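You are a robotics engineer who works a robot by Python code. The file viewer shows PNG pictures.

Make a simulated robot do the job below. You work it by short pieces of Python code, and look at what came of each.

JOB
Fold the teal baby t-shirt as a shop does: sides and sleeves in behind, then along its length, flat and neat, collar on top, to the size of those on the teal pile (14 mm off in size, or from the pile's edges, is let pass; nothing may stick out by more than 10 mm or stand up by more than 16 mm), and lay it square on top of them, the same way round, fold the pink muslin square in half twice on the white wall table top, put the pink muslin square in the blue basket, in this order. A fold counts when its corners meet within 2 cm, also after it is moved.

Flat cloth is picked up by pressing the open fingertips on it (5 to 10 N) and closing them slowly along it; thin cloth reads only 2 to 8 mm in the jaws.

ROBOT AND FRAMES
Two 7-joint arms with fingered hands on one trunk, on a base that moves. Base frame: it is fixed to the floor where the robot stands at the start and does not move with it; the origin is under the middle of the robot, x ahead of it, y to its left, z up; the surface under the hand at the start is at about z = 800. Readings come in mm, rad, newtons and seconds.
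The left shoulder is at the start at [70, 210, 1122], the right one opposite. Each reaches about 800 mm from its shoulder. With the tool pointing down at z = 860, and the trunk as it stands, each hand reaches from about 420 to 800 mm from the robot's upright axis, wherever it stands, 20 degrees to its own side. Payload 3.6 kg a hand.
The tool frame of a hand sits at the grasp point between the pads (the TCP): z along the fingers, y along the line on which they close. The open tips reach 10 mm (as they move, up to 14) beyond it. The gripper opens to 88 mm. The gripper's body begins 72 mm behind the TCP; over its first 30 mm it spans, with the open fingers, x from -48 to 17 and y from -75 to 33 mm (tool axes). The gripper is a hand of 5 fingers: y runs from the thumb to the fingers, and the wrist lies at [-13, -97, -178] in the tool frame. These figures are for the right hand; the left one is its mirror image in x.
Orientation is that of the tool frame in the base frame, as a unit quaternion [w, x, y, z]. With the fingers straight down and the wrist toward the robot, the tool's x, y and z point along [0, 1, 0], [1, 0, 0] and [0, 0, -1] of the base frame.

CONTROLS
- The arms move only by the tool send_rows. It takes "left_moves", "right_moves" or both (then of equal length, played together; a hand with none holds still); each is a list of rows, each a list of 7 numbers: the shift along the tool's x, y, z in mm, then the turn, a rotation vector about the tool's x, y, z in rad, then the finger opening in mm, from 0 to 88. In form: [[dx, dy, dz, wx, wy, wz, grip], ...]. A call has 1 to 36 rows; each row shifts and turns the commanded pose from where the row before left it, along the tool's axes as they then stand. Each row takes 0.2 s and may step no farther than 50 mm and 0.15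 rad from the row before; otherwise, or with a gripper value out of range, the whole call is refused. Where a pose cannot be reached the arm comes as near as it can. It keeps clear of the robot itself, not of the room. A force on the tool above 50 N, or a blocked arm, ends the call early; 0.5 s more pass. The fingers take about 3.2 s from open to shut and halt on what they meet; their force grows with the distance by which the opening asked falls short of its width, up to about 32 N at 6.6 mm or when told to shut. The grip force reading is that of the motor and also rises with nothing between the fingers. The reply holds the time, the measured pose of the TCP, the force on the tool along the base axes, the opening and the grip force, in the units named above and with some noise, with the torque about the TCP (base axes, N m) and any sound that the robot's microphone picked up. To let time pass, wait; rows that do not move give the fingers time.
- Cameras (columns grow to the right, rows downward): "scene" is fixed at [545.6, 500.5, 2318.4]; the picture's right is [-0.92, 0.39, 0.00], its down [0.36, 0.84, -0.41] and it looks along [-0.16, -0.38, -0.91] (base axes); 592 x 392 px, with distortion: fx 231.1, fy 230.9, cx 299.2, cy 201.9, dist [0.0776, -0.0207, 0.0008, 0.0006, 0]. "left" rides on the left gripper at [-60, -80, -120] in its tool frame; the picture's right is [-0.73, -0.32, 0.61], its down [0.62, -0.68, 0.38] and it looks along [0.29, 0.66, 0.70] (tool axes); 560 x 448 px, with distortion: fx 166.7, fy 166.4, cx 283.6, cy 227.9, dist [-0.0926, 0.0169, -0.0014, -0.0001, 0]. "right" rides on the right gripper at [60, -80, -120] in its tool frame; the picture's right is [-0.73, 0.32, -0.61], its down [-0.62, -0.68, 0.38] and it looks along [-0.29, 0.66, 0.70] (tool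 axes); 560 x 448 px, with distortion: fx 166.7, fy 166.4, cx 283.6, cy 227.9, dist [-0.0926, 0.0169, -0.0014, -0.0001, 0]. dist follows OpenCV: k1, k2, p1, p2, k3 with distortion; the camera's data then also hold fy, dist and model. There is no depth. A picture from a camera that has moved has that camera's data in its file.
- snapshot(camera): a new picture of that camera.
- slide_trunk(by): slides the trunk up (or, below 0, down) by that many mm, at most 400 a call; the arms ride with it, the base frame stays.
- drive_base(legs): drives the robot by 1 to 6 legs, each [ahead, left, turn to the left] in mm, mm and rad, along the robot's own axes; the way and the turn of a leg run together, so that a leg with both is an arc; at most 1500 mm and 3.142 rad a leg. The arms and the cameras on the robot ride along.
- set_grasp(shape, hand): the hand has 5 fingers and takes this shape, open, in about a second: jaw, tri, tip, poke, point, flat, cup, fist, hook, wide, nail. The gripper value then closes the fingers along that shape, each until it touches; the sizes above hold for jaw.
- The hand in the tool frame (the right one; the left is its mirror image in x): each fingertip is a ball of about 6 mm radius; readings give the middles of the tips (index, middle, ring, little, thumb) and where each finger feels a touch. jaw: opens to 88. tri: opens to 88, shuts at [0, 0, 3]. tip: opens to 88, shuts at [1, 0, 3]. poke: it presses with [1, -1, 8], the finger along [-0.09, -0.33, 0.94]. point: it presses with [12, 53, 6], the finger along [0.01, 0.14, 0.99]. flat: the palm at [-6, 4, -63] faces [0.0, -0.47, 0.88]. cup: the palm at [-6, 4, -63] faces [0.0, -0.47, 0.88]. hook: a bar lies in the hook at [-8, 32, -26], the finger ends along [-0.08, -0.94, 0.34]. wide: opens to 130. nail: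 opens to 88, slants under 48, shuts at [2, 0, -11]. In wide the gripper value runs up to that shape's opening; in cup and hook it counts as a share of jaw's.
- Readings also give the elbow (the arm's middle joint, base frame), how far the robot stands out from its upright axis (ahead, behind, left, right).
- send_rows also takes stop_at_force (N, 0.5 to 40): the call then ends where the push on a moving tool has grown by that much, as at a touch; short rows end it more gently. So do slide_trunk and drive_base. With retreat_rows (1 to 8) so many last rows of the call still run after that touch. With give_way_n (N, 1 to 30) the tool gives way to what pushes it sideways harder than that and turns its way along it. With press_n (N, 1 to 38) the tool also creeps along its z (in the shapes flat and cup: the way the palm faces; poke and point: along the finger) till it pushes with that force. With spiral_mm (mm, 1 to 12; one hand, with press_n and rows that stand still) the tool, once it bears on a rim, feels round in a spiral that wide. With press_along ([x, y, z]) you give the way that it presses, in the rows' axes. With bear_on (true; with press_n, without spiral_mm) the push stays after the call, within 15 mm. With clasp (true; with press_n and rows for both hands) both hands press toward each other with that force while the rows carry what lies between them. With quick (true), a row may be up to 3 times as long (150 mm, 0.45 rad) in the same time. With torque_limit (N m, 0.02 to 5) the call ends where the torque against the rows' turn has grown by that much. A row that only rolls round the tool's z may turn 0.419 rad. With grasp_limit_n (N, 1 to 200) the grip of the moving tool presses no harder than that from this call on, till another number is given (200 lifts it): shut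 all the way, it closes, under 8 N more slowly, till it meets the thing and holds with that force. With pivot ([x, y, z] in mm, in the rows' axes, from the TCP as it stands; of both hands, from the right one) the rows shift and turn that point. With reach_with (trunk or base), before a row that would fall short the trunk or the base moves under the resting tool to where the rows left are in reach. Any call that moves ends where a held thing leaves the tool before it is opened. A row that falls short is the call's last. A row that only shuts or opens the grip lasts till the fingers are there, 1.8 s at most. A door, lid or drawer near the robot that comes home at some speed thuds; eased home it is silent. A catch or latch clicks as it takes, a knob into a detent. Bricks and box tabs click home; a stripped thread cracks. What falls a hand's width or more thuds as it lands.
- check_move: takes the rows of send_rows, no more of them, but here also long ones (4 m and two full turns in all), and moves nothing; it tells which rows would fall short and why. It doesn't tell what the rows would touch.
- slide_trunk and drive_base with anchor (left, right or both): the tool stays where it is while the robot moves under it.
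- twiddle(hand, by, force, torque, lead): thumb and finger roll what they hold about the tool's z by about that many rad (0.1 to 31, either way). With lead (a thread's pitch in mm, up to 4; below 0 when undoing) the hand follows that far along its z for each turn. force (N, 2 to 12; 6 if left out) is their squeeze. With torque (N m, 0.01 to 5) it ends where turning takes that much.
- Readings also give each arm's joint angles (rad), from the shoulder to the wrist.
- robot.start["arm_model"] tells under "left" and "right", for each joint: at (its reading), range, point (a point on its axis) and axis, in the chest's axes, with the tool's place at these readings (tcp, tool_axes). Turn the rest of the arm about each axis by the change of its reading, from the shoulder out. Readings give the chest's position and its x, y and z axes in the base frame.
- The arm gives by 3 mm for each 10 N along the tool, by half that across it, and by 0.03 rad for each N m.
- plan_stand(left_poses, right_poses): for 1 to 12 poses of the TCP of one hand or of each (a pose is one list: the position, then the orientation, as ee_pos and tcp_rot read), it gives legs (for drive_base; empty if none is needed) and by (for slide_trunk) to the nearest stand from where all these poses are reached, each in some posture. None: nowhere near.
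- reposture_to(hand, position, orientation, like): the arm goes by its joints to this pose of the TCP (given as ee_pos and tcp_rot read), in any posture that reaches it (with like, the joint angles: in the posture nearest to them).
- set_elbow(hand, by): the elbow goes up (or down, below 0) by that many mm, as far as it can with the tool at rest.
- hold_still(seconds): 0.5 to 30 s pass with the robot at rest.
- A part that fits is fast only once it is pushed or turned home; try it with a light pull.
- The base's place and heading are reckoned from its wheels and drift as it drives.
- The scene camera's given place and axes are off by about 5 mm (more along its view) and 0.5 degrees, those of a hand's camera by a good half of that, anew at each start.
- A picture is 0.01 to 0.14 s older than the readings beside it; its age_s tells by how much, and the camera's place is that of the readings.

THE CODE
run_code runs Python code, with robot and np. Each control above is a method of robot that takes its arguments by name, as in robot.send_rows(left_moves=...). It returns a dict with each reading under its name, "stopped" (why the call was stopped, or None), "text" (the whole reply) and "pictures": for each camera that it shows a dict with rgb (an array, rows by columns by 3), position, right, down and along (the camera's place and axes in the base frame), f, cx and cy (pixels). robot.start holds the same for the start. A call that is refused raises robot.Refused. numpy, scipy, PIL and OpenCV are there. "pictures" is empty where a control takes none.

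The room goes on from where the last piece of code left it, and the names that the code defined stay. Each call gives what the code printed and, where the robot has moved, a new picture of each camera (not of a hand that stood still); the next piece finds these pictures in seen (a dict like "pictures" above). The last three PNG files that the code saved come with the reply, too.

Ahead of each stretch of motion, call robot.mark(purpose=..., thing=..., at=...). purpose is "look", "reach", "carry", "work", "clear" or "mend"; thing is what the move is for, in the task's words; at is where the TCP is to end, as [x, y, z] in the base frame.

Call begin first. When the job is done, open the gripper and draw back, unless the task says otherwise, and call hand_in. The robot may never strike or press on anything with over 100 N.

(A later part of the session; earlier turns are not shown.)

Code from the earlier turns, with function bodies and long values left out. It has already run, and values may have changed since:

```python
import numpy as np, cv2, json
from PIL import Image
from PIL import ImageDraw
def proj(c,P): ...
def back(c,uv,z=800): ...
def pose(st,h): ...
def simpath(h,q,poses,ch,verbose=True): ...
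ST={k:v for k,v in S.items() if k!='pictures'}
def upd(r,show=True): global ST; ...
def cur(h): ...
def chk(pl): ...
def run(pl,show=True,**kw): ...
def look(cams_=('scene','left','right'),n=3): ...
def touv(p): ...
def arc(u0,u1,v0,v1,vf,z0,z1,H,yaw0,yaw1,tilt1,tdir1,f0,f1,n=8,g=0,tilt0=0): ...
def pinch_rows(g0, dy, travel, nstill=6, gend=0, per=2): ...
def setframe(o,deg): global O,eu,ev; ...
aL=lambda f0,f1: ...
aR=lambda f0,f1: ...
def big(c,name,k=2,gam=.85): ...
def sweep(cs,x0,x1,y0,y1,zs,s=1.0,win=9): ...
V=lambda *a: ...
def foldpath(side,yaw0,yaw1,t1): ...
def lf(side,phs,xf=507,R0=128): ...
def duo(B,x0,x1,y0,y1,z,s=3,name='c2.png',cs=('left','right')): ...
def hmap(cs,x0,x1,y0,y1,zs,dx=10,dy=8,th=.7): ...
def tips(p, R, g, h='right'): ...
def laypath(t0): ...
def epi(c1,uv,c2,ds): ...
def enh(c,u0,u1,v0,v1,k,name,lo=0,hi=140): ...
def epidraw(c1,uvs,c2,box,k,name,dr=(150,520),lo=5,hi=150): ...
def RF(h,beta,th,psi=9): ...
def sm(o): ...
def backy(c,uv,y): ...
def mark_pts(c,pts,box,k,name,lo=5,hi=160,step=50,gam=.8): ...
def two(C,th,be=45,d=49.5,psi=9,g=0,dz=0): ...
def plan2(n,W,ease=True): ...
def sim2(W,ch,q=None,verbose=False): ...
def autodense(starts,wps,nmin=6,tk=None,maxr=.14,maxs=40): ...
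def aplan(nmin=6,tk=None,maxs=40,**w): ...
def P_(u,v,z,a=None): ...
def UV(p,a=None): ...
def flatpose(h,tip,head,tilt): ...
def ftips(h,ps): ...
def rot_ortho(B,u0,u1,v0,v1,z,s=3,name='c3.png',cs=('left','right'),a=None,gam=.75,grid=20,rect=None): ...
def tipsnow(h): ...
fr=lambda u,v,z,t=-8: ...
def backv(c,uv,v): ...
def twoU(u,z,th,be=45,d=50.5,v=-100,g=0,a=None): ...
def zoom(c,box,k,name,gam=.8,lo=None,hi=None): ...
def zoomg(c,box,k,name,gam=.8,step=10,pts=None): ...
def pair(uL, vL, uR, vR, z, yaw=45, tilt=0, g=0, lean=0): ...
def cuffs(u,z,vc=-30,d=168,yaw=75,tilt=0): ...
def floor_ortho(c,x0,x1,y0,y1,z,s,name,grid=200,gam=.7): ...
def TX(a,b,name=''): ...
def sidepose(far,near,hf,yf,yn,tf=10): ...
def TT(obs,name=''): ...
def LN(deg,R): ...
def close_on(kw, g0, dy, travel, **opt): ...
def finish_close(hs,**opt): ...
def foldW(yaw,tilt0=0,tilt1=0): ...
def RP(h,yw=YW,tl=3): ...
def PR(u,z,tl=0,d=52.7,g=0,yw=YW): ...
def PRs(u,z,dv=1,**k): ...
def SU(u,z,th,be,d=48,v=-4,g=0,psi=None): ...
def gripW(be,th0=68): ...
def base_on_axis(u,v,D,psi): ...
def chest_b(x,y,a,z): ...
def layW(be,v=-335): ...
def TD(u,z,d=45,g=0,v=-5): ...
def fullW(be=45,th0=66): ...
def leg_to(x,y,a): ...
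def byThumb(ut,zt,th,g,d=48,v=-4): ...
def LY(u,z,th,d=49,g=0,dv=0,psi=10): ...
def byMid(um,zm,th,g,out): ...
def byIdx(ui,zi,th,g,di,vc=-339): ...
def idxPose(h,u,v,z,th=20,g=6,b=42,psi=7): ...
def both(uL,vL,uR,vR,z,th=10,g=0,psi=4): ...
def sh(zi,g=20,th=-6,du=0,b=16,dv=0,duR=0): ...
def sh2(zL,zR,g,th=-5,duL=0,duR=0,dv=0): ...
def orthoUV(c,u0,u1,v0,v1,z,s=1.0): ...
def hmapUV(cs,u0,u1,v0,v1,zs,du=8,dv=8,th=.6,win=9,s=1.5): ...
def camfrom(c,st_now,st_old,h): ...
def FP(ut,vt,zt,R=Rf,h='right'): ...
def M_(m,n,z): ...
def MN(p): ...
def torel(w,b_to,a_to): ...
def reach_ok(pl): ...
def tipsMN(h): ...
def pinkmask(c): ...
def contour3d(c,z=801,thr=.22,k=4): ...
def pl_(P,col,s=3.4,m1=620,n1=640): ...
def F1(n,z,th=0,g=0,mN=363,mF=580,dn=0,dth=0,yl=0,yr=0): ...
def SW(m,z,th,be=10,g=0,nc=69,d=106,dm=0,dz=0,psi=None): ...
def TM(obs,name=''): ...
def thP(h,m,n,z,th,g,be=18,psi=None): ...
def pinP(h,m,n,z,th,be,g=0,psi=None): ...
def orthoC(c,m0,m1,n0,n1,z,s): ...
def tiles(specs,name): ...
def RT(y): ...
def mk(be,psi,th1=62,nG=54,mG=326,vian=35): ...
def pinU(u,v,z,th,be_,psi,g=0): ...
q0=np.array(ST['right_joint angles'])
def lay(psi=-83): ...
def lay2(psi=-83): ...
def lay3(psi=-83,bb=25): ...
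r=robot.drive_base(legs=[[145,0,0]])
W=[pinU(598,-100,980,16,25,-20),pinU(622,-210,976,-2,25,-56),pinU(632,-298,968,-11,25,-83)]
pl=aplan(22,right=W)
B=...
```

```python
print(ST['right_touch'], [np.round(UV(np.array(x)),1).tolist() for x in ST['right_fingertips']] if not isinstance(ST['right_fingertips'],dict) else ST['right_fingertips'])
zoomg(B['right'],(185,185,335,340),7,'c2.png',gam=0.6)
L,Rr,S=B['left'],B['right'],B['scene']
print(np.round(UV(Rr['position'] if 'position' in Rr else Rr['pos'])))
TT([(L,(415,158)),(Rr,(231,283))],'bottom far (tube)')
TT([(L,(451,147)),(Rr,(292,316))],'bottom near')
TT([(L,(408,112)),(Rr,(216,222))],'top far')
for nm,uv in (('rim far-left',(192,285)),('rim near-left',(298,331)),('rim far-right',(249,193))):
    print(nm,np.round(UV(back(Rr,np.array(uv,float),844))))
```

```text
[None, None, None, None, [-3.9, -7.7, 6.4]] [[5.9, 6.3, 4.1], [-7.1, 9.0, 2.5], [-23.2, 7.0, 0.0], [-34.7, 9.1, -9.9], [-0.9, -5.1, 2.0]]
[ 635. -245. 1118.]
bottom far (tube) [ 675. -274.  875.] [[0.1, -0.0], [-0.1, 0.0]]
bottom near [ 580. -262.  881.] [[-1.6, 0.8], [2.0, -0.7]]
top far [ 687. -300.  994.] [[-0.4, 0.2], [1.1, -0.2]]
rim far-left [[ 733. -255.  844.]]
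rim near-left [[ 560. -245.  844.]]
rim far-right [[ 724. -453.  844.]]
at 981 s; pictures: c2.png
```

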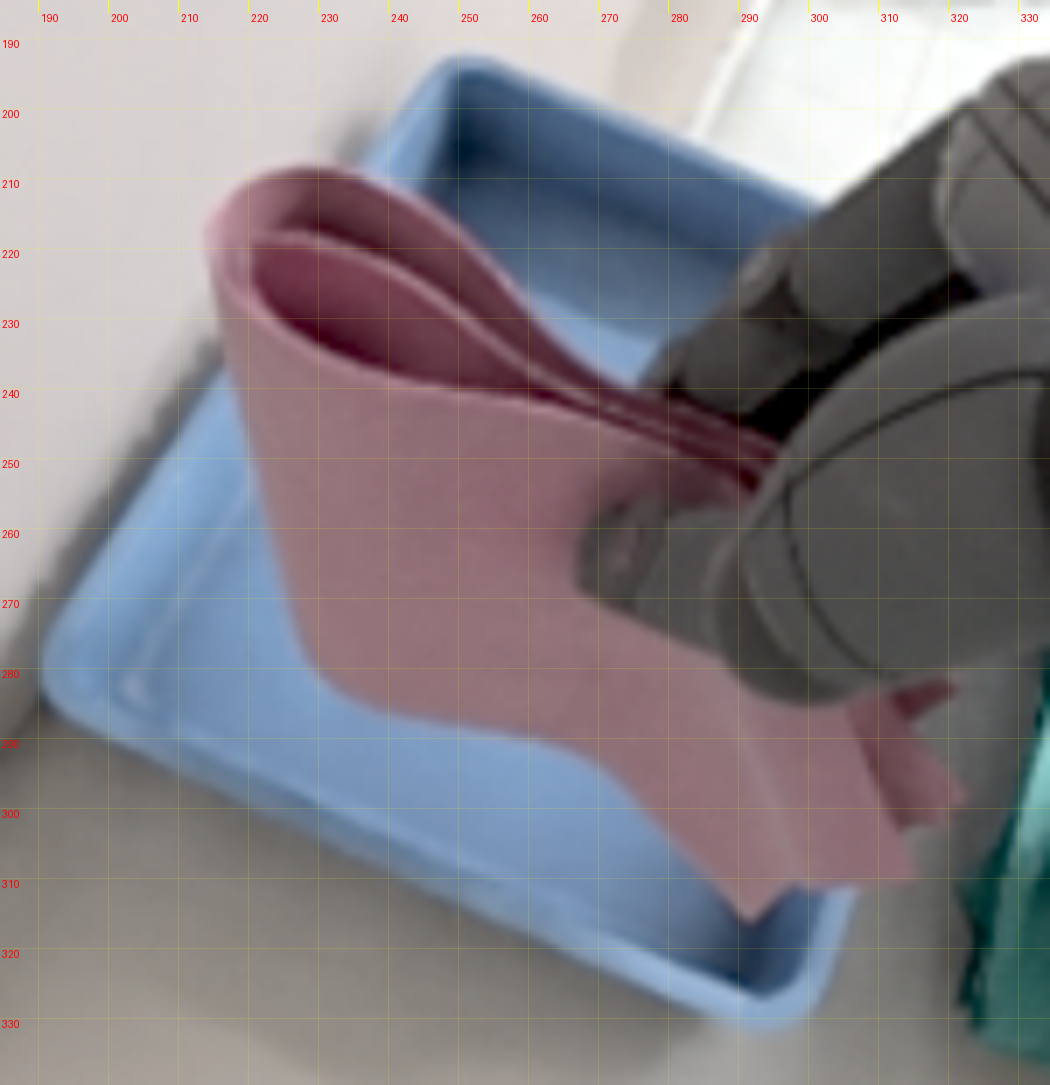

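```python
for nm,uv in (('floor far-left',(203,283)),('floor far-right',(250,210))):
    print(nm,np.round(UV(back(Rr,np.array(uv,float),804))))
W=[pinU(641,-302,935,-12,25,-83),pinU(643,-305,896,-13,25,-83),pinU(641,-331,883,-15,25,-83),pinU(639,-354,862,-16,25,-83),pinU(638,-368,843,-17,25,-83),pinU(637,-375,827,-17,25,-83)]
pl=aplan(18,right=W)
p,R,g=W[-1]; print([np.round(UV(x)).tolist() for x in tips(p,R,2,'right')])
if reach_ok(pl):
    run(pl)
    B=look(n=4)
    zoomg(B['right'],(130,140,370,400),4.5,'c2.png',gam=0.7)
    zoomg(B['left'],(380,90,540,210),6,'c1.png')
    rot_ortho(B,520,770,-480,-220,808,s=2.6,name='c3.png',cs=('right','scene'))
```

```text
floor far-left [[ 732. -266.  804.]]
floor far-right [[ 716. -440.  804.]]
[[641.0, -383.0, 827.0], [629.0, -380.0, 822.0], [615.0, -379.0, 818.0], [598.0, -380.0, 822.0], [637.0, -368.0, 831.0]]
t 985.3 stopped None
  left [404.8, 239.1, 880.0] F [2.1, -1.3, 0.2] open 29.2 ff 0.1 elbow [10.0, 502.0, 956.0]
  right [696.2, -247.2, 830.1] F [0.0, 0.8, 1.2] open 2.0 ff 10.1 elbow [360.0, -297.0, 1149.0]
  err right [0.7 0.5 0.1] deg 0.2
Traceback (most recent call last):
  File "code358", line 9, in <module>
    zoomg(B['right'],(130,140,370,400),4.5,'c2.png',gam=0.7)
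    ~~~~~^^^^^^^^^^^^^^^^^^^^^^^^^^^^^^^^^^^^^^^^^^^^^^^^^^^
  File "code130", line 5, in zoomg
    J=Image.fromarray((im*255).astype(np.uint8)).resize((im.shape[1]*k,im.shape[0]*k),Image.BICUBIC); d=ImageDraw.Draw(J,'RGBA')
TypeError: 'float' object cannot be interpreted as an integer
at 985 s; pictures: scene, right
```

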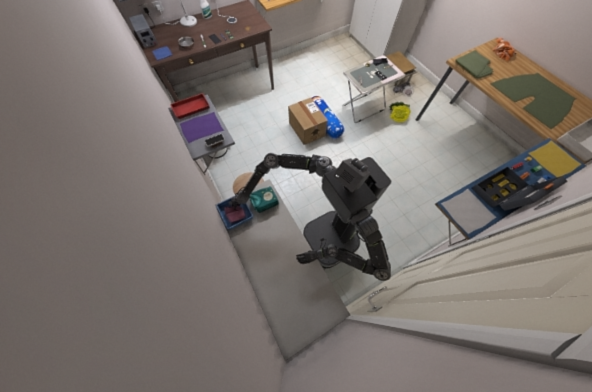

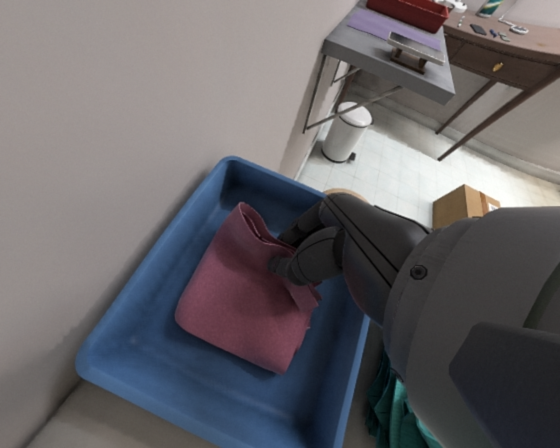

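```python
zoomg(B['right'],(165,150,375,385),5,'c2.png',gam=0.6)
zoomg(B['left'],(380,90,540,210),6,'c1.png')
rot_ortho(B,520,770,-480,-220,808,s=2.6,name='c3.png',cs=('right','scene'))
Rr=B['right']
for nm,uv in (('rim far-right',(231,157)),('rim right',(322,191)),('rim far-left',(78,368))):
    print(nm,np.round(UV(back(Rr,np.array(uv,float),844))))
```

```text
rim far-right [[ 719. -454.  844.]]
rim right [[ 617. -452.  844.]]
rim far-left [[ 733. -256.  844.]]
at 985 s; pictures: c2.png, c1.png, c3.png
```

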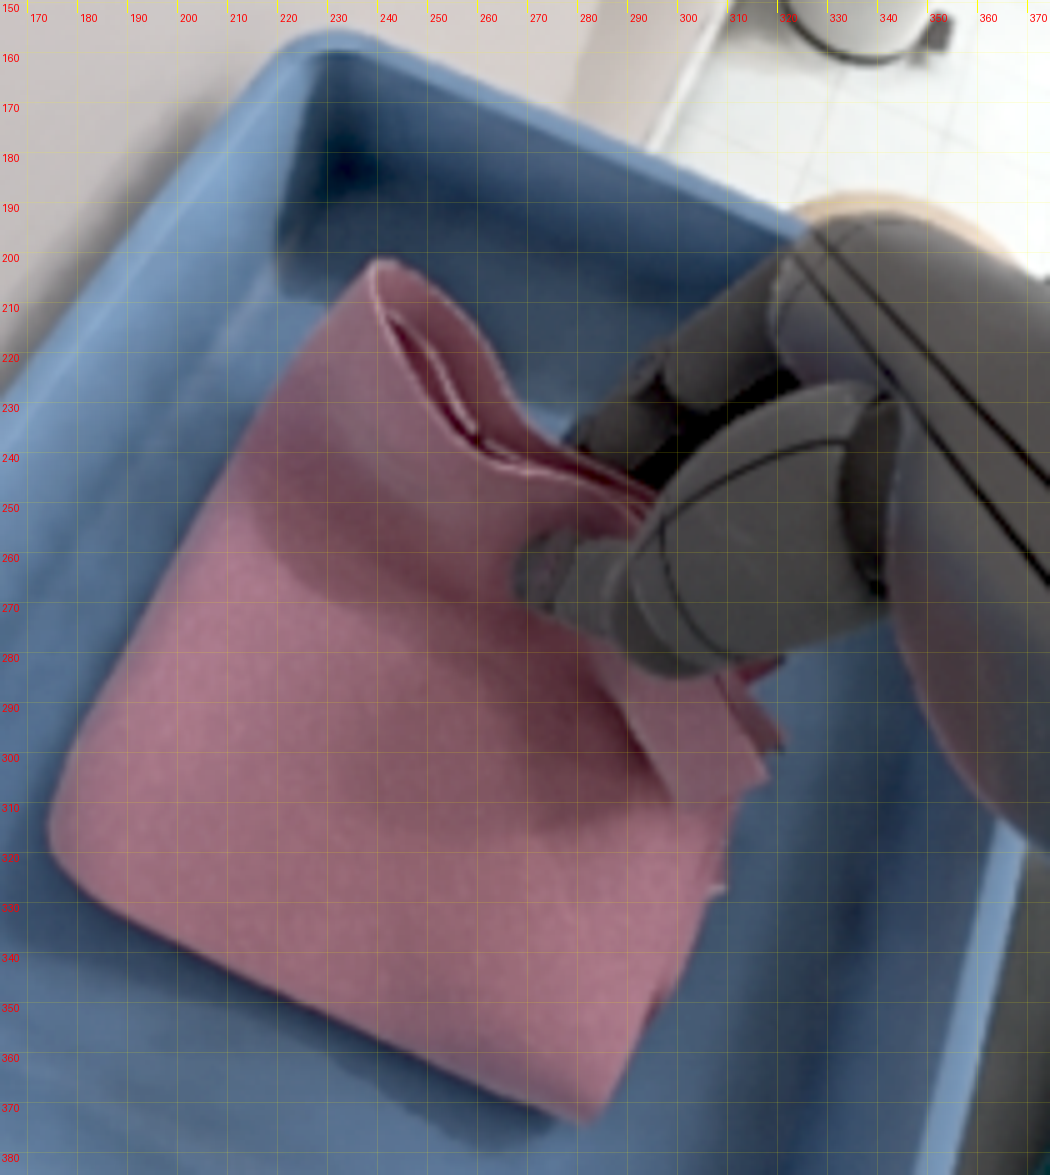

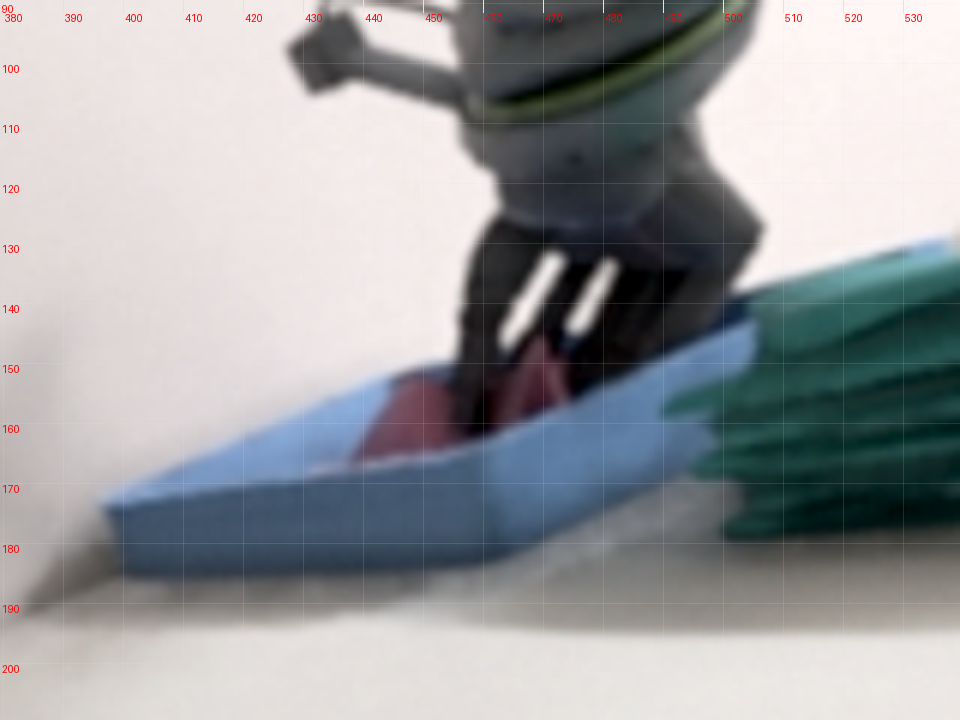

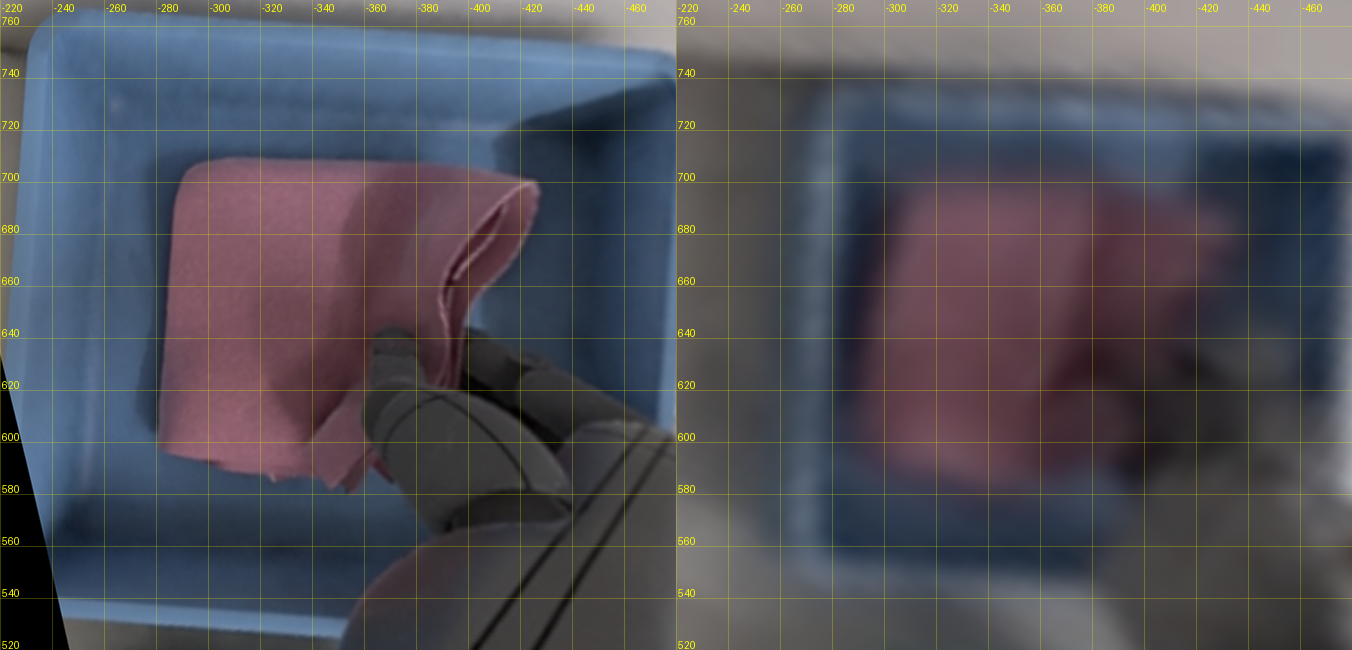

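```python
p,R=pose(ST,'right'); c=B['right']
def toolpt(uv,x):
    a=back(c,np.array(uv,float),800).reshape(3); o=np.array(c['position']); 
    A=R.T@(o-p); D=R.T@(a-o); s=(x-A[0])/D[0]; return A+s*D
for nm,uv in (('tip outer',(277,237)),('j1',(297,217)),('j2',(321,200)),('j2b',(332,193))):
    for x in (5,10):
        q=toolpt(uv,x); print(nm,x,np.round(q),np.round(UV(p+R@q)))
for z in (835,845,855): print(z,np.round(UV(back(c,np.array((315,305.)),z))),np.round(UV(back(c,np.array((318,299.)),z))),np.round(UV(back(c,np.array((318,282.)),z))))
print(UV(c['position']))
```

```text
tip outer 5 [ 5. 25. 11.] [ 644. -398.  815.]
tip outer 10 [10. 15. -1.] [ 644. -392.  831.]
j1 5 [  5.  42. -14.] [ 632. -420.  832.]
j1 10 [ 10.  30. -24.] [ 633. -412.  846.]
j2 5 [  5.  45. -45.] [ 618. -430.  858.]
j2 10 [ 10.  33. -52.] [ 620. -421.  870.]
j2b 5 [  5.  45. -58.] [ 612. -433.  869.]
j2b 10 [ 10.  33. -64.] [ 615. -424.  880.]
835 [[ 594. -345.  835.]] [[ 592. -351.  835.]] [[ 596. -364.  835.]]
845 [[ 597. -345.  845.]] [[ 596. -350.  845.]] [[ 599. -362.  845.]]
855 [[ 600. -344.  855.]] [[ 599. -349.  855.]] [[ 602. -361.  855.]]
[ 640.6 -337.5  980.9]
at 985 s; pictures: none, as the robot has not moved
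```

```python
p,R,_=cur('right')
rows=[]
for k in range(1,7):
    g=[6,12,18,24,28,28][k-1]; f=min(1,[4,10,16,22,27,28][k-1]/28)
    rows.append((p+R@V(0,13*f,0)+V(0,0,7*f),R,g))
pl={'right':rows}
if reach_ok(pl):
    robot.mark(purpose='clear',thing='pink muslin square',at=[float(x) for x in P_(600,-370,960)])
    run(pl)
    B=look(n=4)
    zoomg(B['right'],(150,150,375,400),4,'c2.png',gam=0.6)
    zoomg(B['left'],(380,90,540,210),6,'c1.png')
    rot_ortho(B,520,770,-480,-220,808,s=2.6,name='c3.png',cs=('right','scene'))
```

```text
t 987.3 stopped None
  left [404.8, 239.1, 880.1] F [2.0, -1.4, 0.2] open 29.2 ff 0.1 elbow [10.0, 502.0, 956.0]
  right [697.1, -259.8, 833.1] F [-0.3, 1.0, 0.5] open 27.5 ff 0.2 elbow [356.0, -302.0, 1149.0]
  err right [-0.6 -0.3 -0.2] deg 0.1
at 987 s; pictures: scene, right, c2.png, c1.png, c3.png
```

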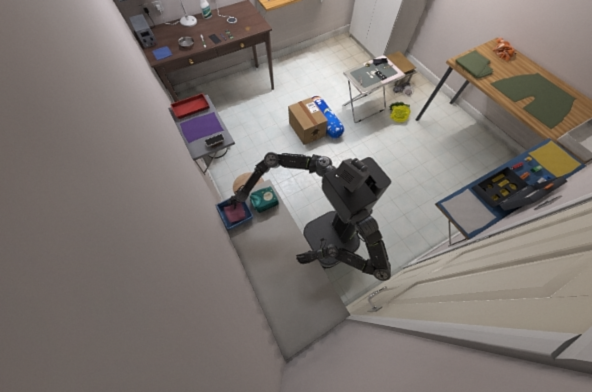

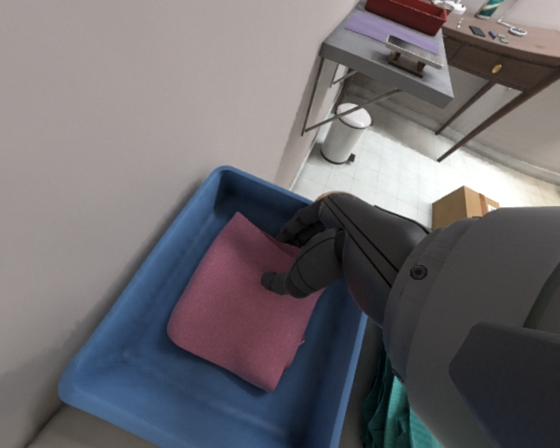

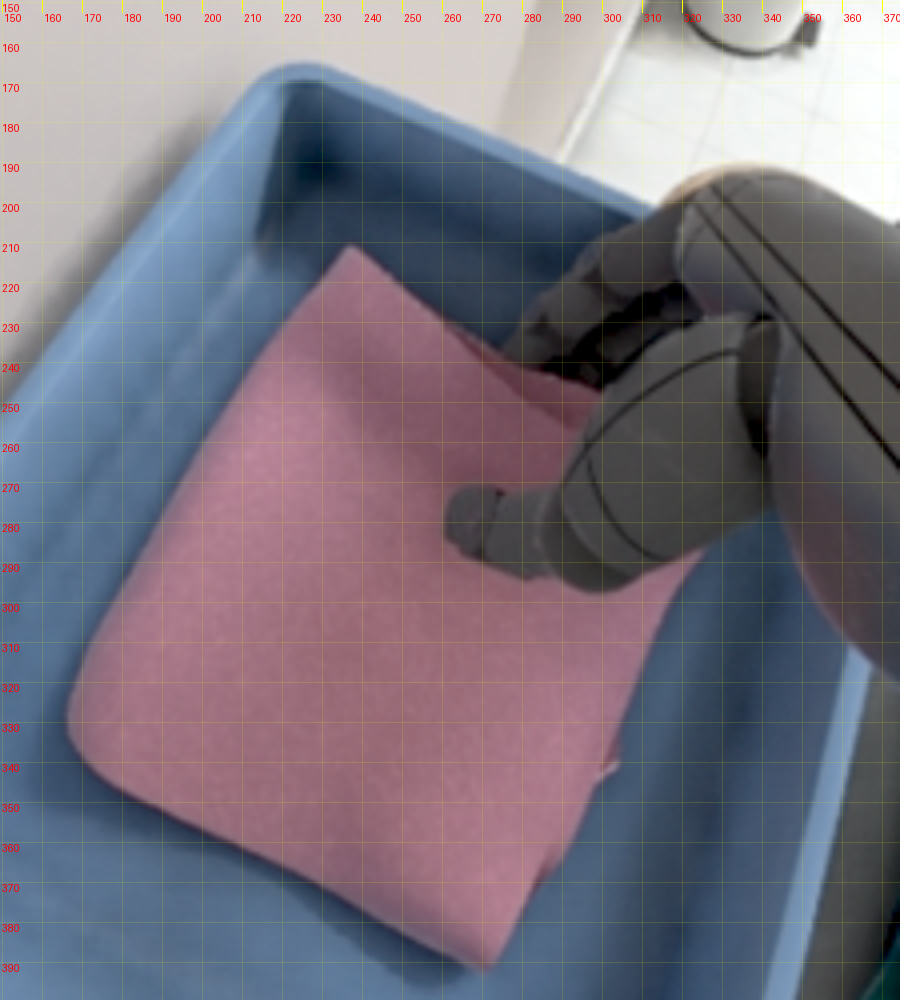

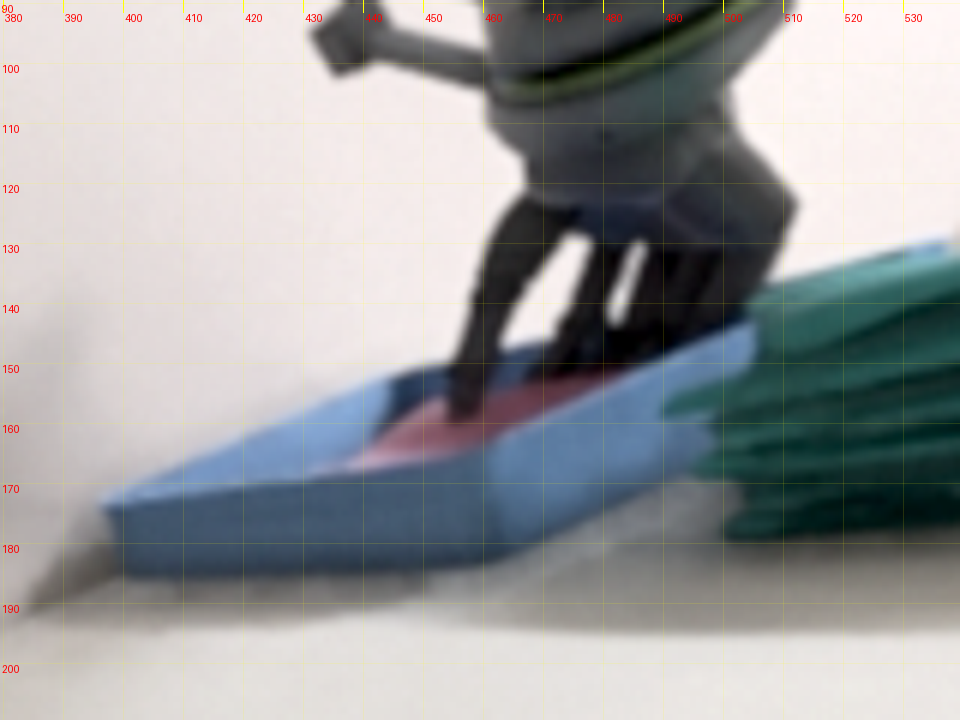

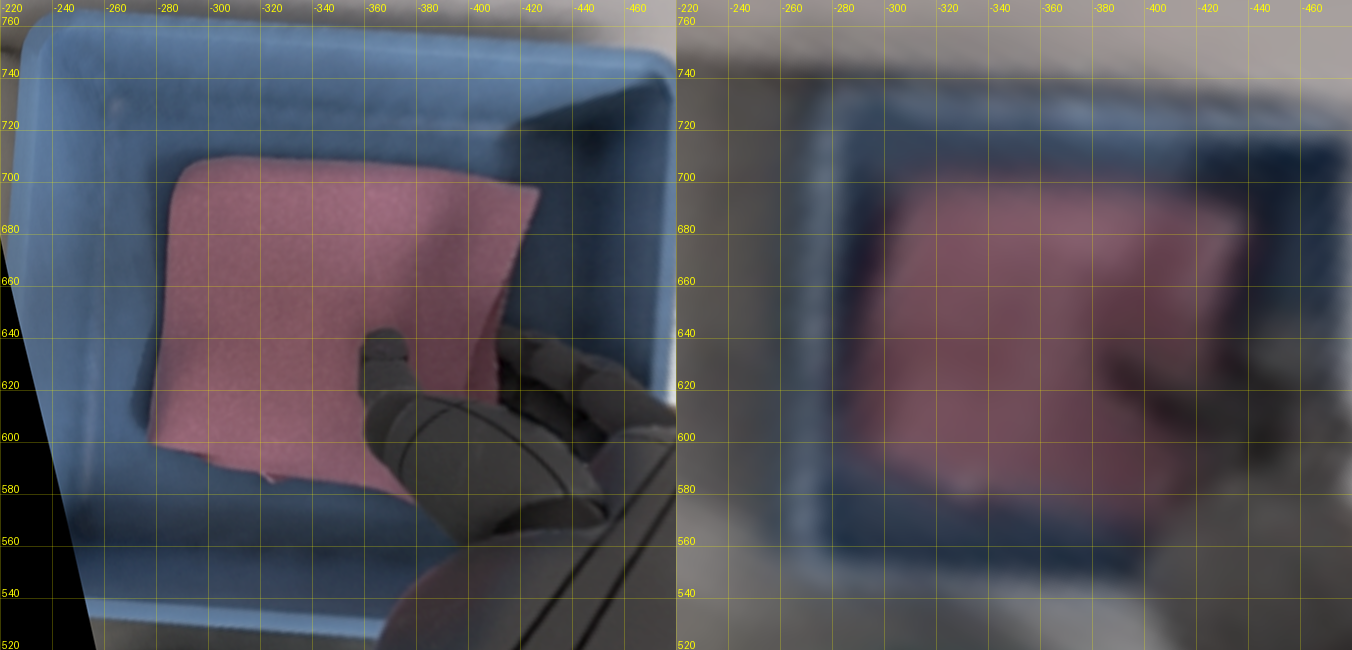

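```python
def midF(u,v,z,th,psi=-83,g=28,be_=25):
    R=RF('right',be_,th,psi); t=tips(np.zeros(3),R,g,'right')[1]; return (P_(u,v,z)-t,R,g)
p,R,g=cur('right'); print([np.round(UV(x)).tolist() for x in tips(p,R,g,'right')])
def joints(w):
    p,R,g=w; return [np.round(UV(p+R@V(x,42,z))).tolist() for x,z in ((5,-20),(-23,-22),(-36,-36))]
print(joints(cur('right')))
W=[midF(627,-417,826,-4),midF(625,-424,845,0),midF(615,-440,880,-4,-80,32),midF(580,-455,915,-10,-75,40)]
for w in W: print([np.round(UV(x)).tolist() for x in tips(*w,'right')],joints(w))
pl=aplan(14,right=W,tk=[0,1.3,2.1,3,4])
print(reach_ok(pl))
```

```text
[[639.0, -407.0, 826.0], [627.0, -405.0, 821.0], [614.0, -404.0, 817.0], [597.0, -405.0, 821.0], [637.0, -368.0, 838.0]]
[[628.0, -434.0, 840.0], [602.0, -429.0, 830.0], [584.0, -430.0, 837.0]]
[[639.0, -418.0, 831.0], [627.0, -417.0, 826.0], [613.0, -417.0, 823.0], [597.0, -417.0, 827.0], [637.0, -377.0, 834.0]] [[628.0, -441.0, 851.0], [602.0, -438.0, 841.0], [584.0, -438.0, 849.0]]
[[637.0, -425.0, 850.0], [625.0, -424.0, 845.0], [611.0, -424.0, 842.0], [595.0, -424.0, 846.0], [635.0, -384.0, 850.0]] [[626.0, -446.0, 872.0], [600.0, -444.0, 862.0], [582.0, -443.0, 869.0]]
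[[627.0, -441.0, 885.0], [615.0, -440.0, 880.0], [601.0, -441.0, 877.0], [585.0, -442.0, 881.0], [623.0, -396.0, 888.0]] [[617.0, -462.0, 905.0], [591.0, -461.0, 895.0], [573.0, -461.0, 903.0]]
[[592.0, -455.0, 920.0], [580.0, -455.0, 915.0], [566.0, -456.0, 911.0], [550.0, -459.0, 916.0], [583.0, -403.0, 929.0]] [[584.0, -475.0, 939.0], [558.0, -475.0, 929.0], [540.0, -478.0, 936.0]]
True
at 987 s; pictures: scene
```

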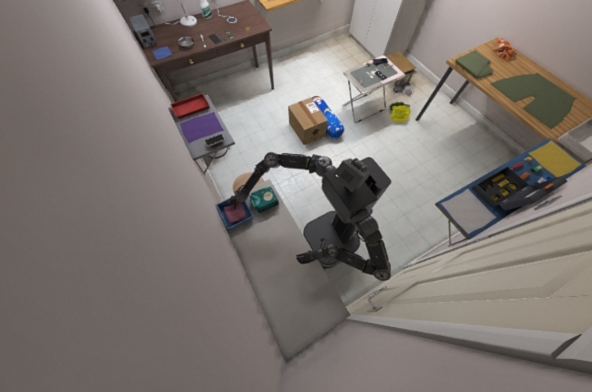

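```python
run(pl)
B=look(n=6)
big(B['right'],'c2.png')
zoomg(B['left'],(380,90,540,210),6,'c1.png')
rot_ortho(B,520,770,-480,-220,808,s=2.6,name='c3.png',cs=('right','scene'))
```

```text
t 990.6 stopped None
  left [404.8, 238.8, 880.2] F [2.0, -1.1, 0.0] open 29.2 ff 0.0 elbow [11.0, 503.0, 955.0]
  right [655.9, -310.0, 927.0] F [0.3, 0.6, 0.1] open 39.4 ff 0.1 elbow [292.0, -372.0, 1181.0]
  err right [-0.1  0.7  0.9] deg 0.4
at 991 s; pictures: scene, right, c2.png, c1.png, c3.png
```

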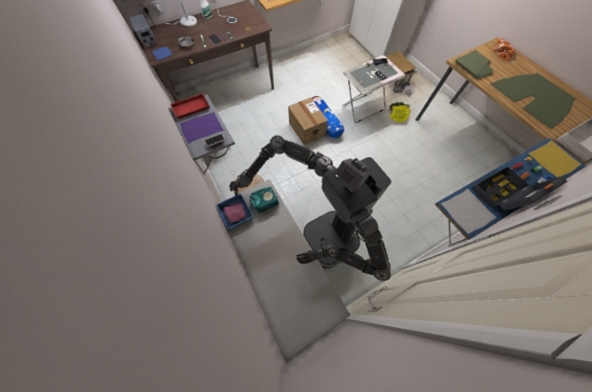

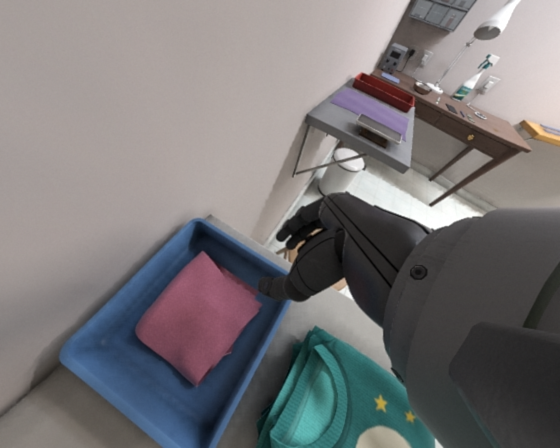

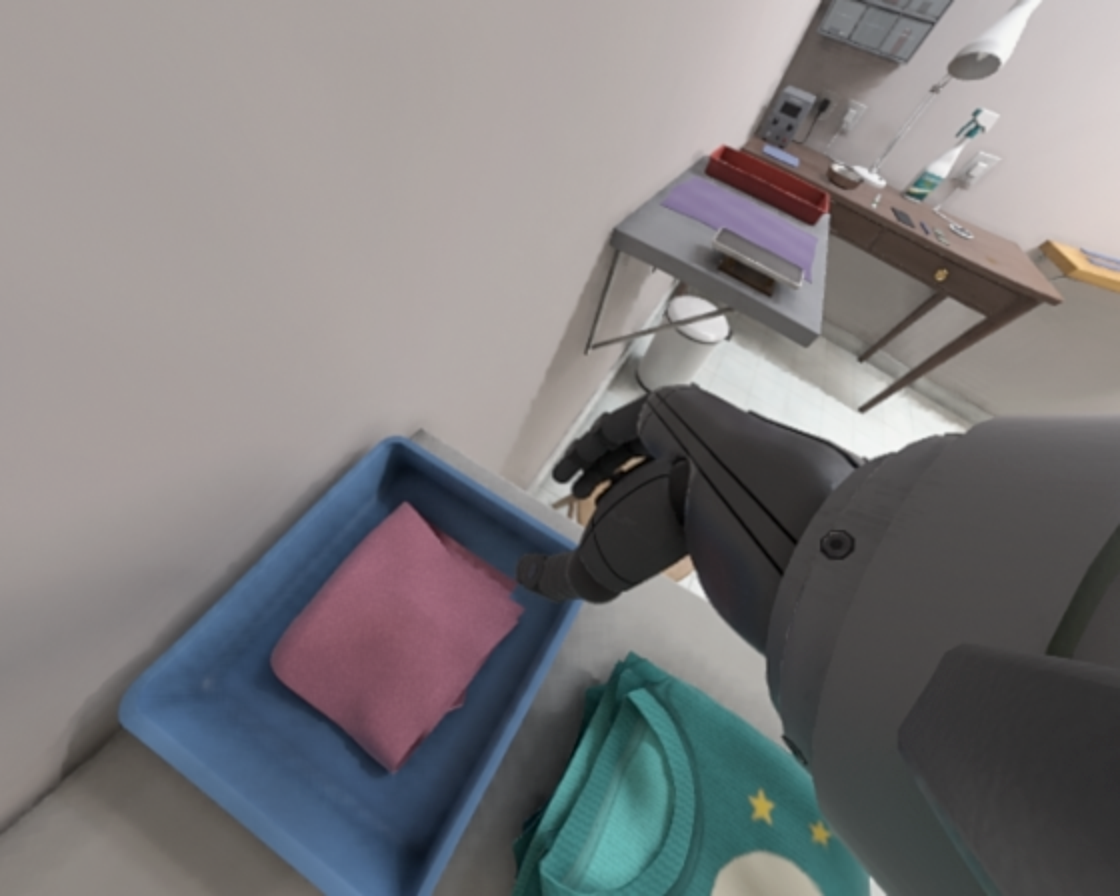

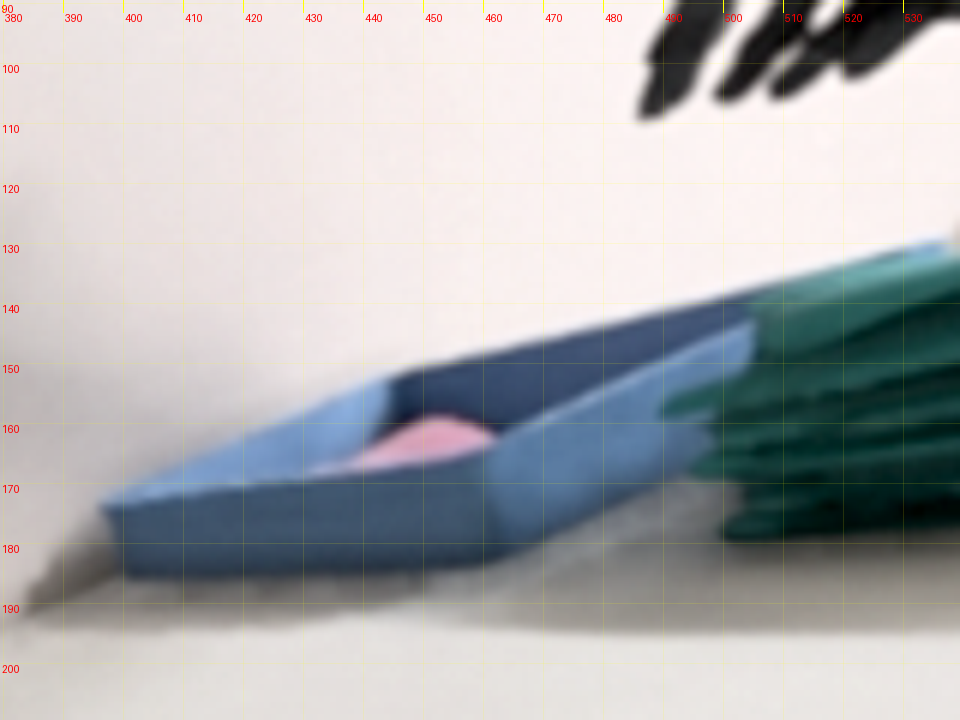

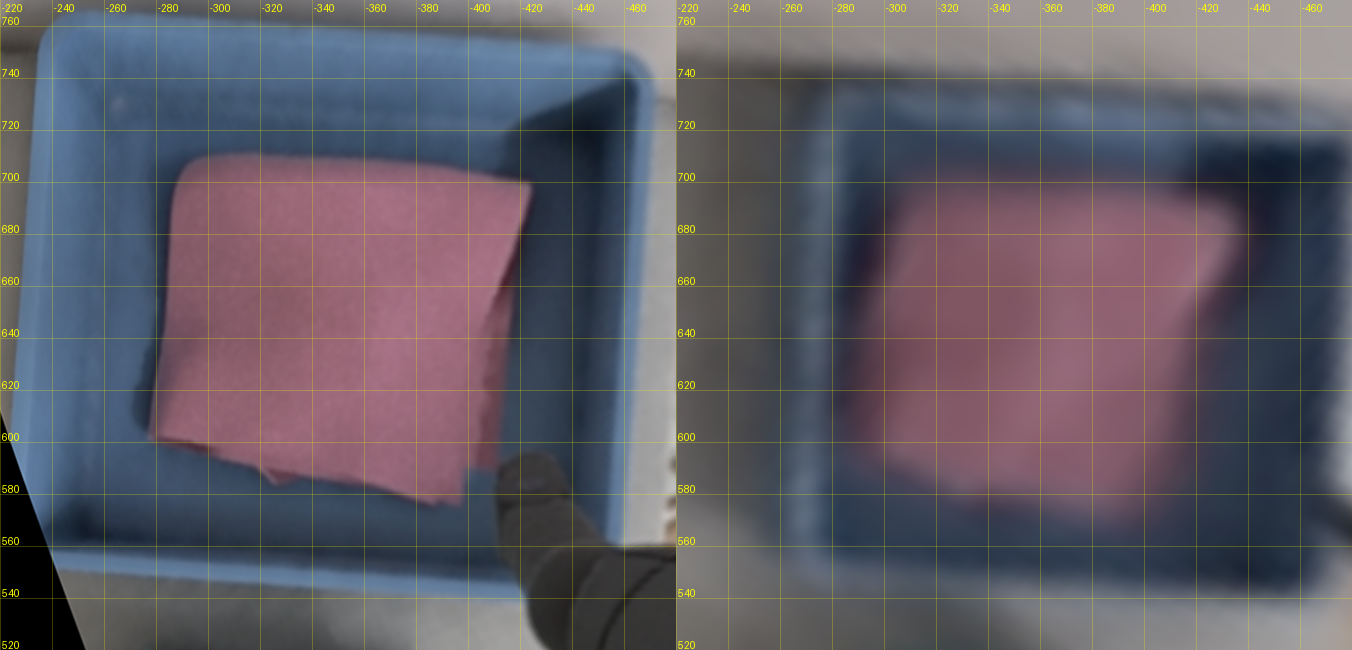

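```python
B=look(('right','scene','left'),n=12)
zoomg(B['right'],(205,255,280,330),14,'c2.png',gam=0.55,step=5)
rot_ortho(B,560,680,-440,-310,806,s=8,name='c3.png',cs=('right',),gam=0.55,grid=10)
zoomg(B['right'],(180,320,255,395),12,'c1.png',gam=0.55,step=5)
```

```text
at 991 s; pictures: c2.png, c3.png, c1.png
```

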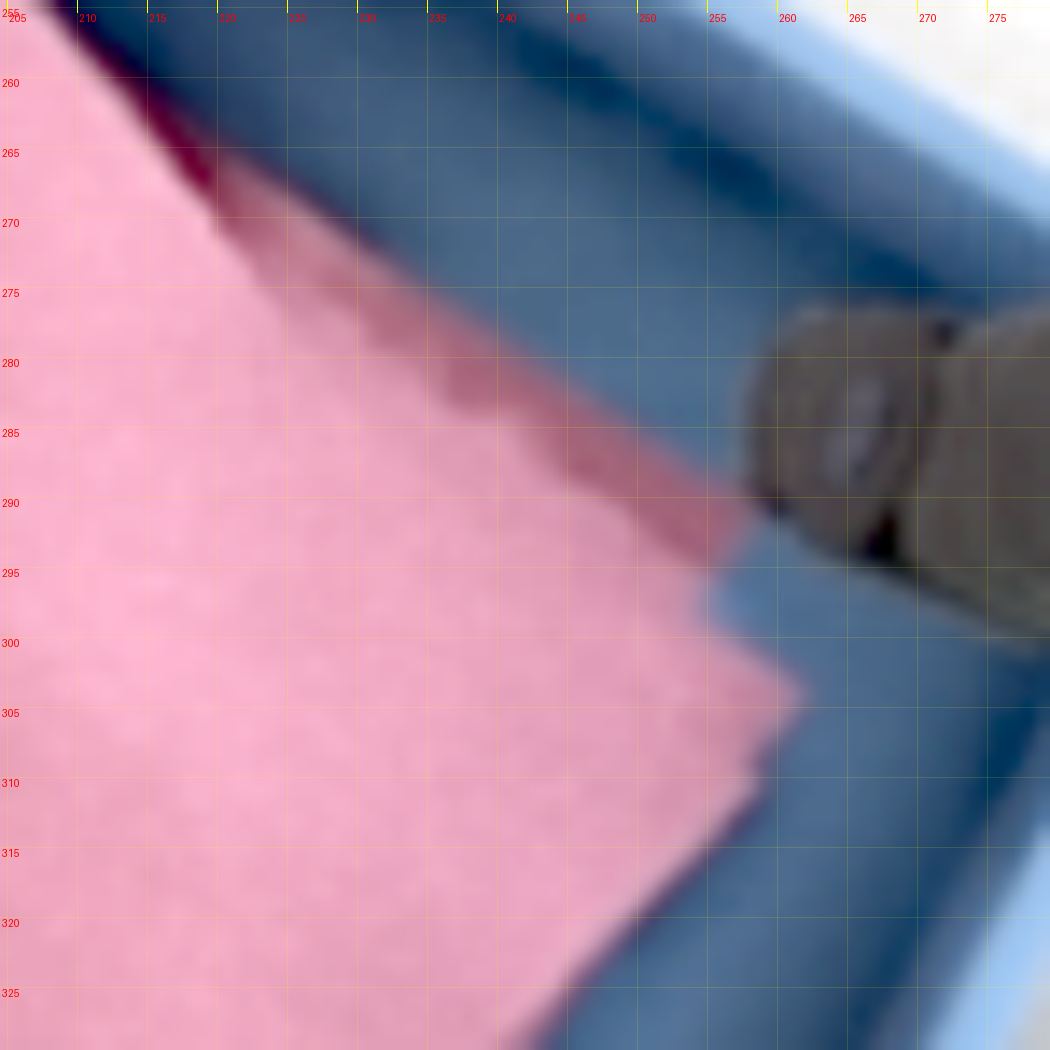

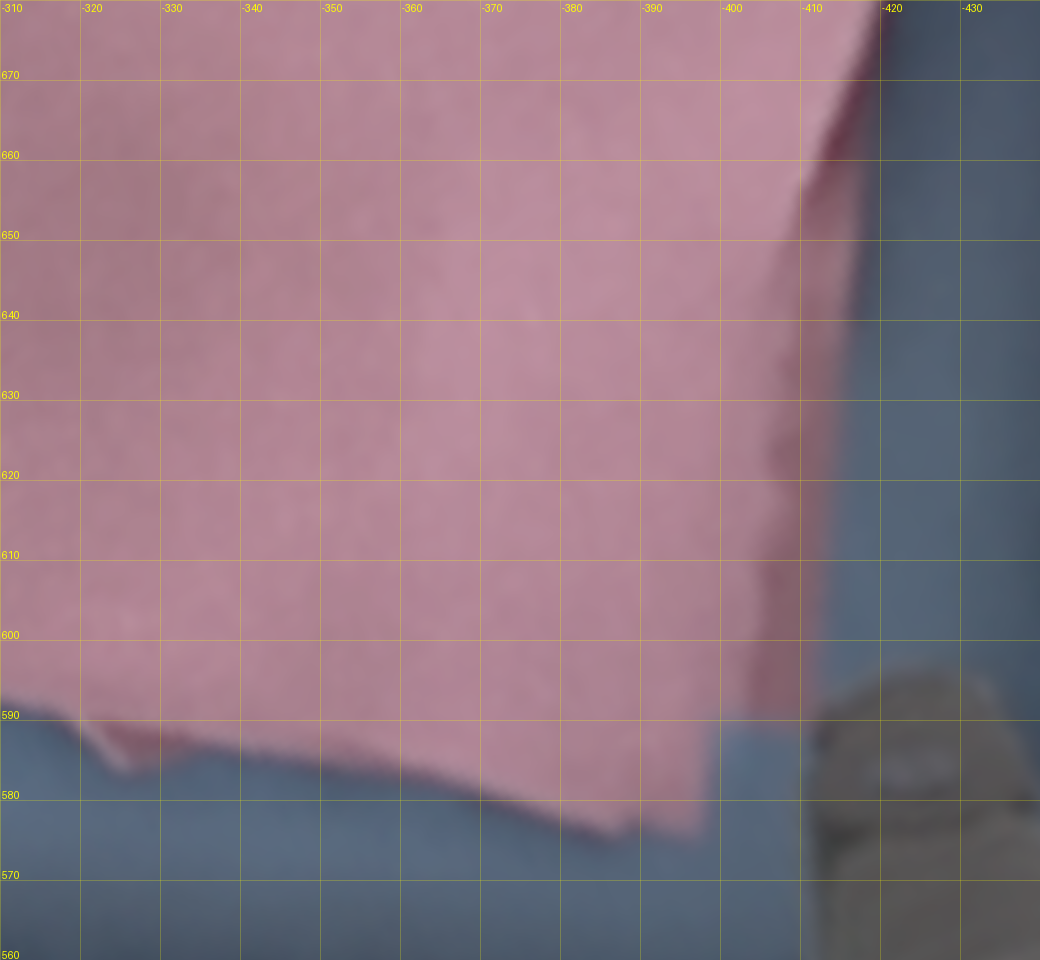

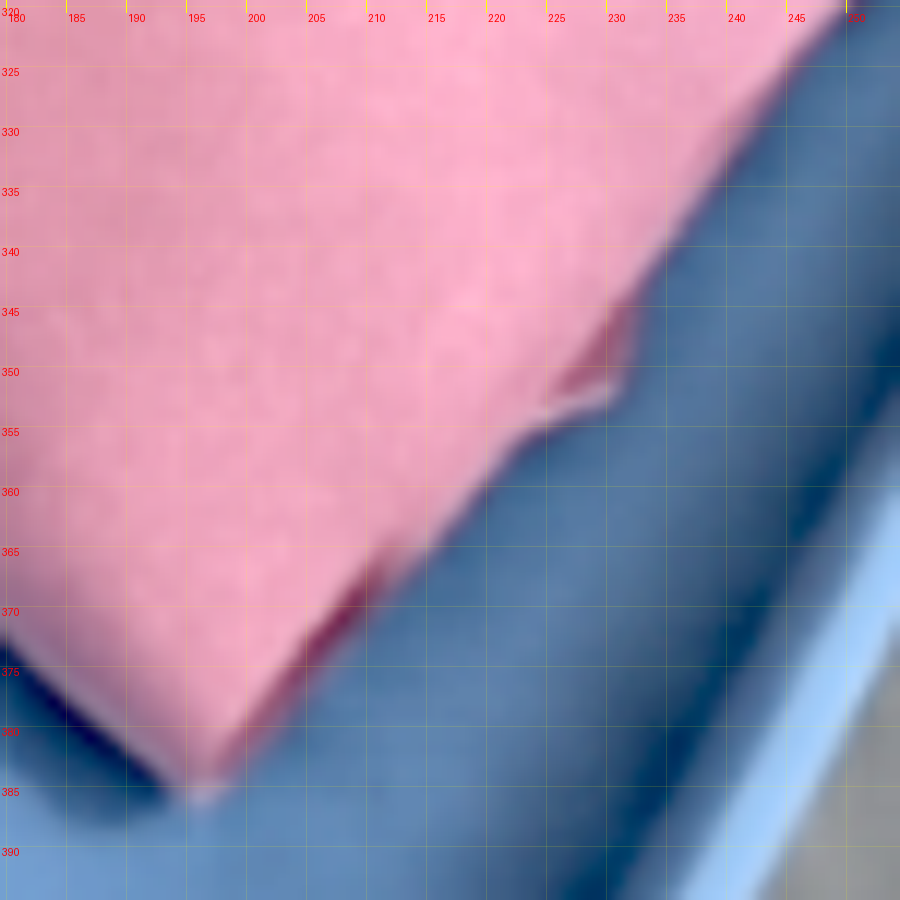

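```python
B_far=B
Rr=B['right']; print('cam',UV(Rr['position']))
for nm,uv in (('near rim outer a',(290,306)),('near rim outer b',(240,400)),('near rim outer c',(218,445)),('right rim outer a',(200,219)),('right rim outer b',(286,272)),('left rim outer',(62,360)),('left rim b',(150,437))):
    print(nm,np.round(UV(back(Rr,np.array(uv,float),844))))
big(Rr,'c2.png',k=2)
def hand_sph(g,h='right'):
    S=[]
    tp=tips(np.zeros(3),np.eye(3),g,'right')
    for i,x in enumerate((5,-9,-23,-37)):
        dz=-12 if i==3 else 0
        pts=[(tp[i],6),(V(x,27+0.33*g,-18+dz),8),(V(x,28+0.12*g,-50+dz*.6),10),(V(x,20,-75),12)]
        for (a,ra),(b,rb) in zip(pts[:-1],pts[1:]):
            for f in (0,.33,.66): S.append((*(a+(b-a)*f),ra+(rb-ra)*f,i))
    pts=[(tp[4],6),(V(0,-17-0.42*g,-13),8),(V(0,-30-0.2*g,-48),15),(V(-5,-45,-85),25)]
    for (a,ra),(b,rb) in zip(pts[:-1],pts[1:]):
        for f in (0,.33,.66): S.append((*(a+(b-a)*f),ra+(rb-ra)*f,4))
    S=np.array(S)
    if h=='left': S[:,0]*=-1
    return S
# overlay to check the model
p,R=pose(ST,'right'); S=hand_sph(40)
I=Image.fromarray(Rr['rgb']).resize((1120,896)); d=ImageDraw.Draw(I)
for s in S:
    P=p+R@s[:3]; uv=proj(Rr,P)*2; r=s[3]*166*2/np.linalg.norm(P-Rr['position'])
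    d.ellipse([uv[0]-r,uv[1]-r,uv[0]+r,uv[1]+r],outline=(255,255,0) if s[4] in(0,4) else (255,0,0))
I.crop((450,330,850,680)).resize((1000,875)).save('c1.png')
```

```text
cam [ 582.7 -373.  1072.1]
near rim outer a [[ 543. -408.  844.]]
near rim outer b [[ 552. -298.  844.]]
near rim outer c [[ 554. -262.  844.]]
right rim outer a [[ 717. -456.  844.]]
right rim outer b [[ 567. -446.  844.]]
left rim outer [[ 729. -255.  844.]]
left rim b [[ 613. -245.  844.]]
at 991 s; pictures: c2.png, c1.png
```

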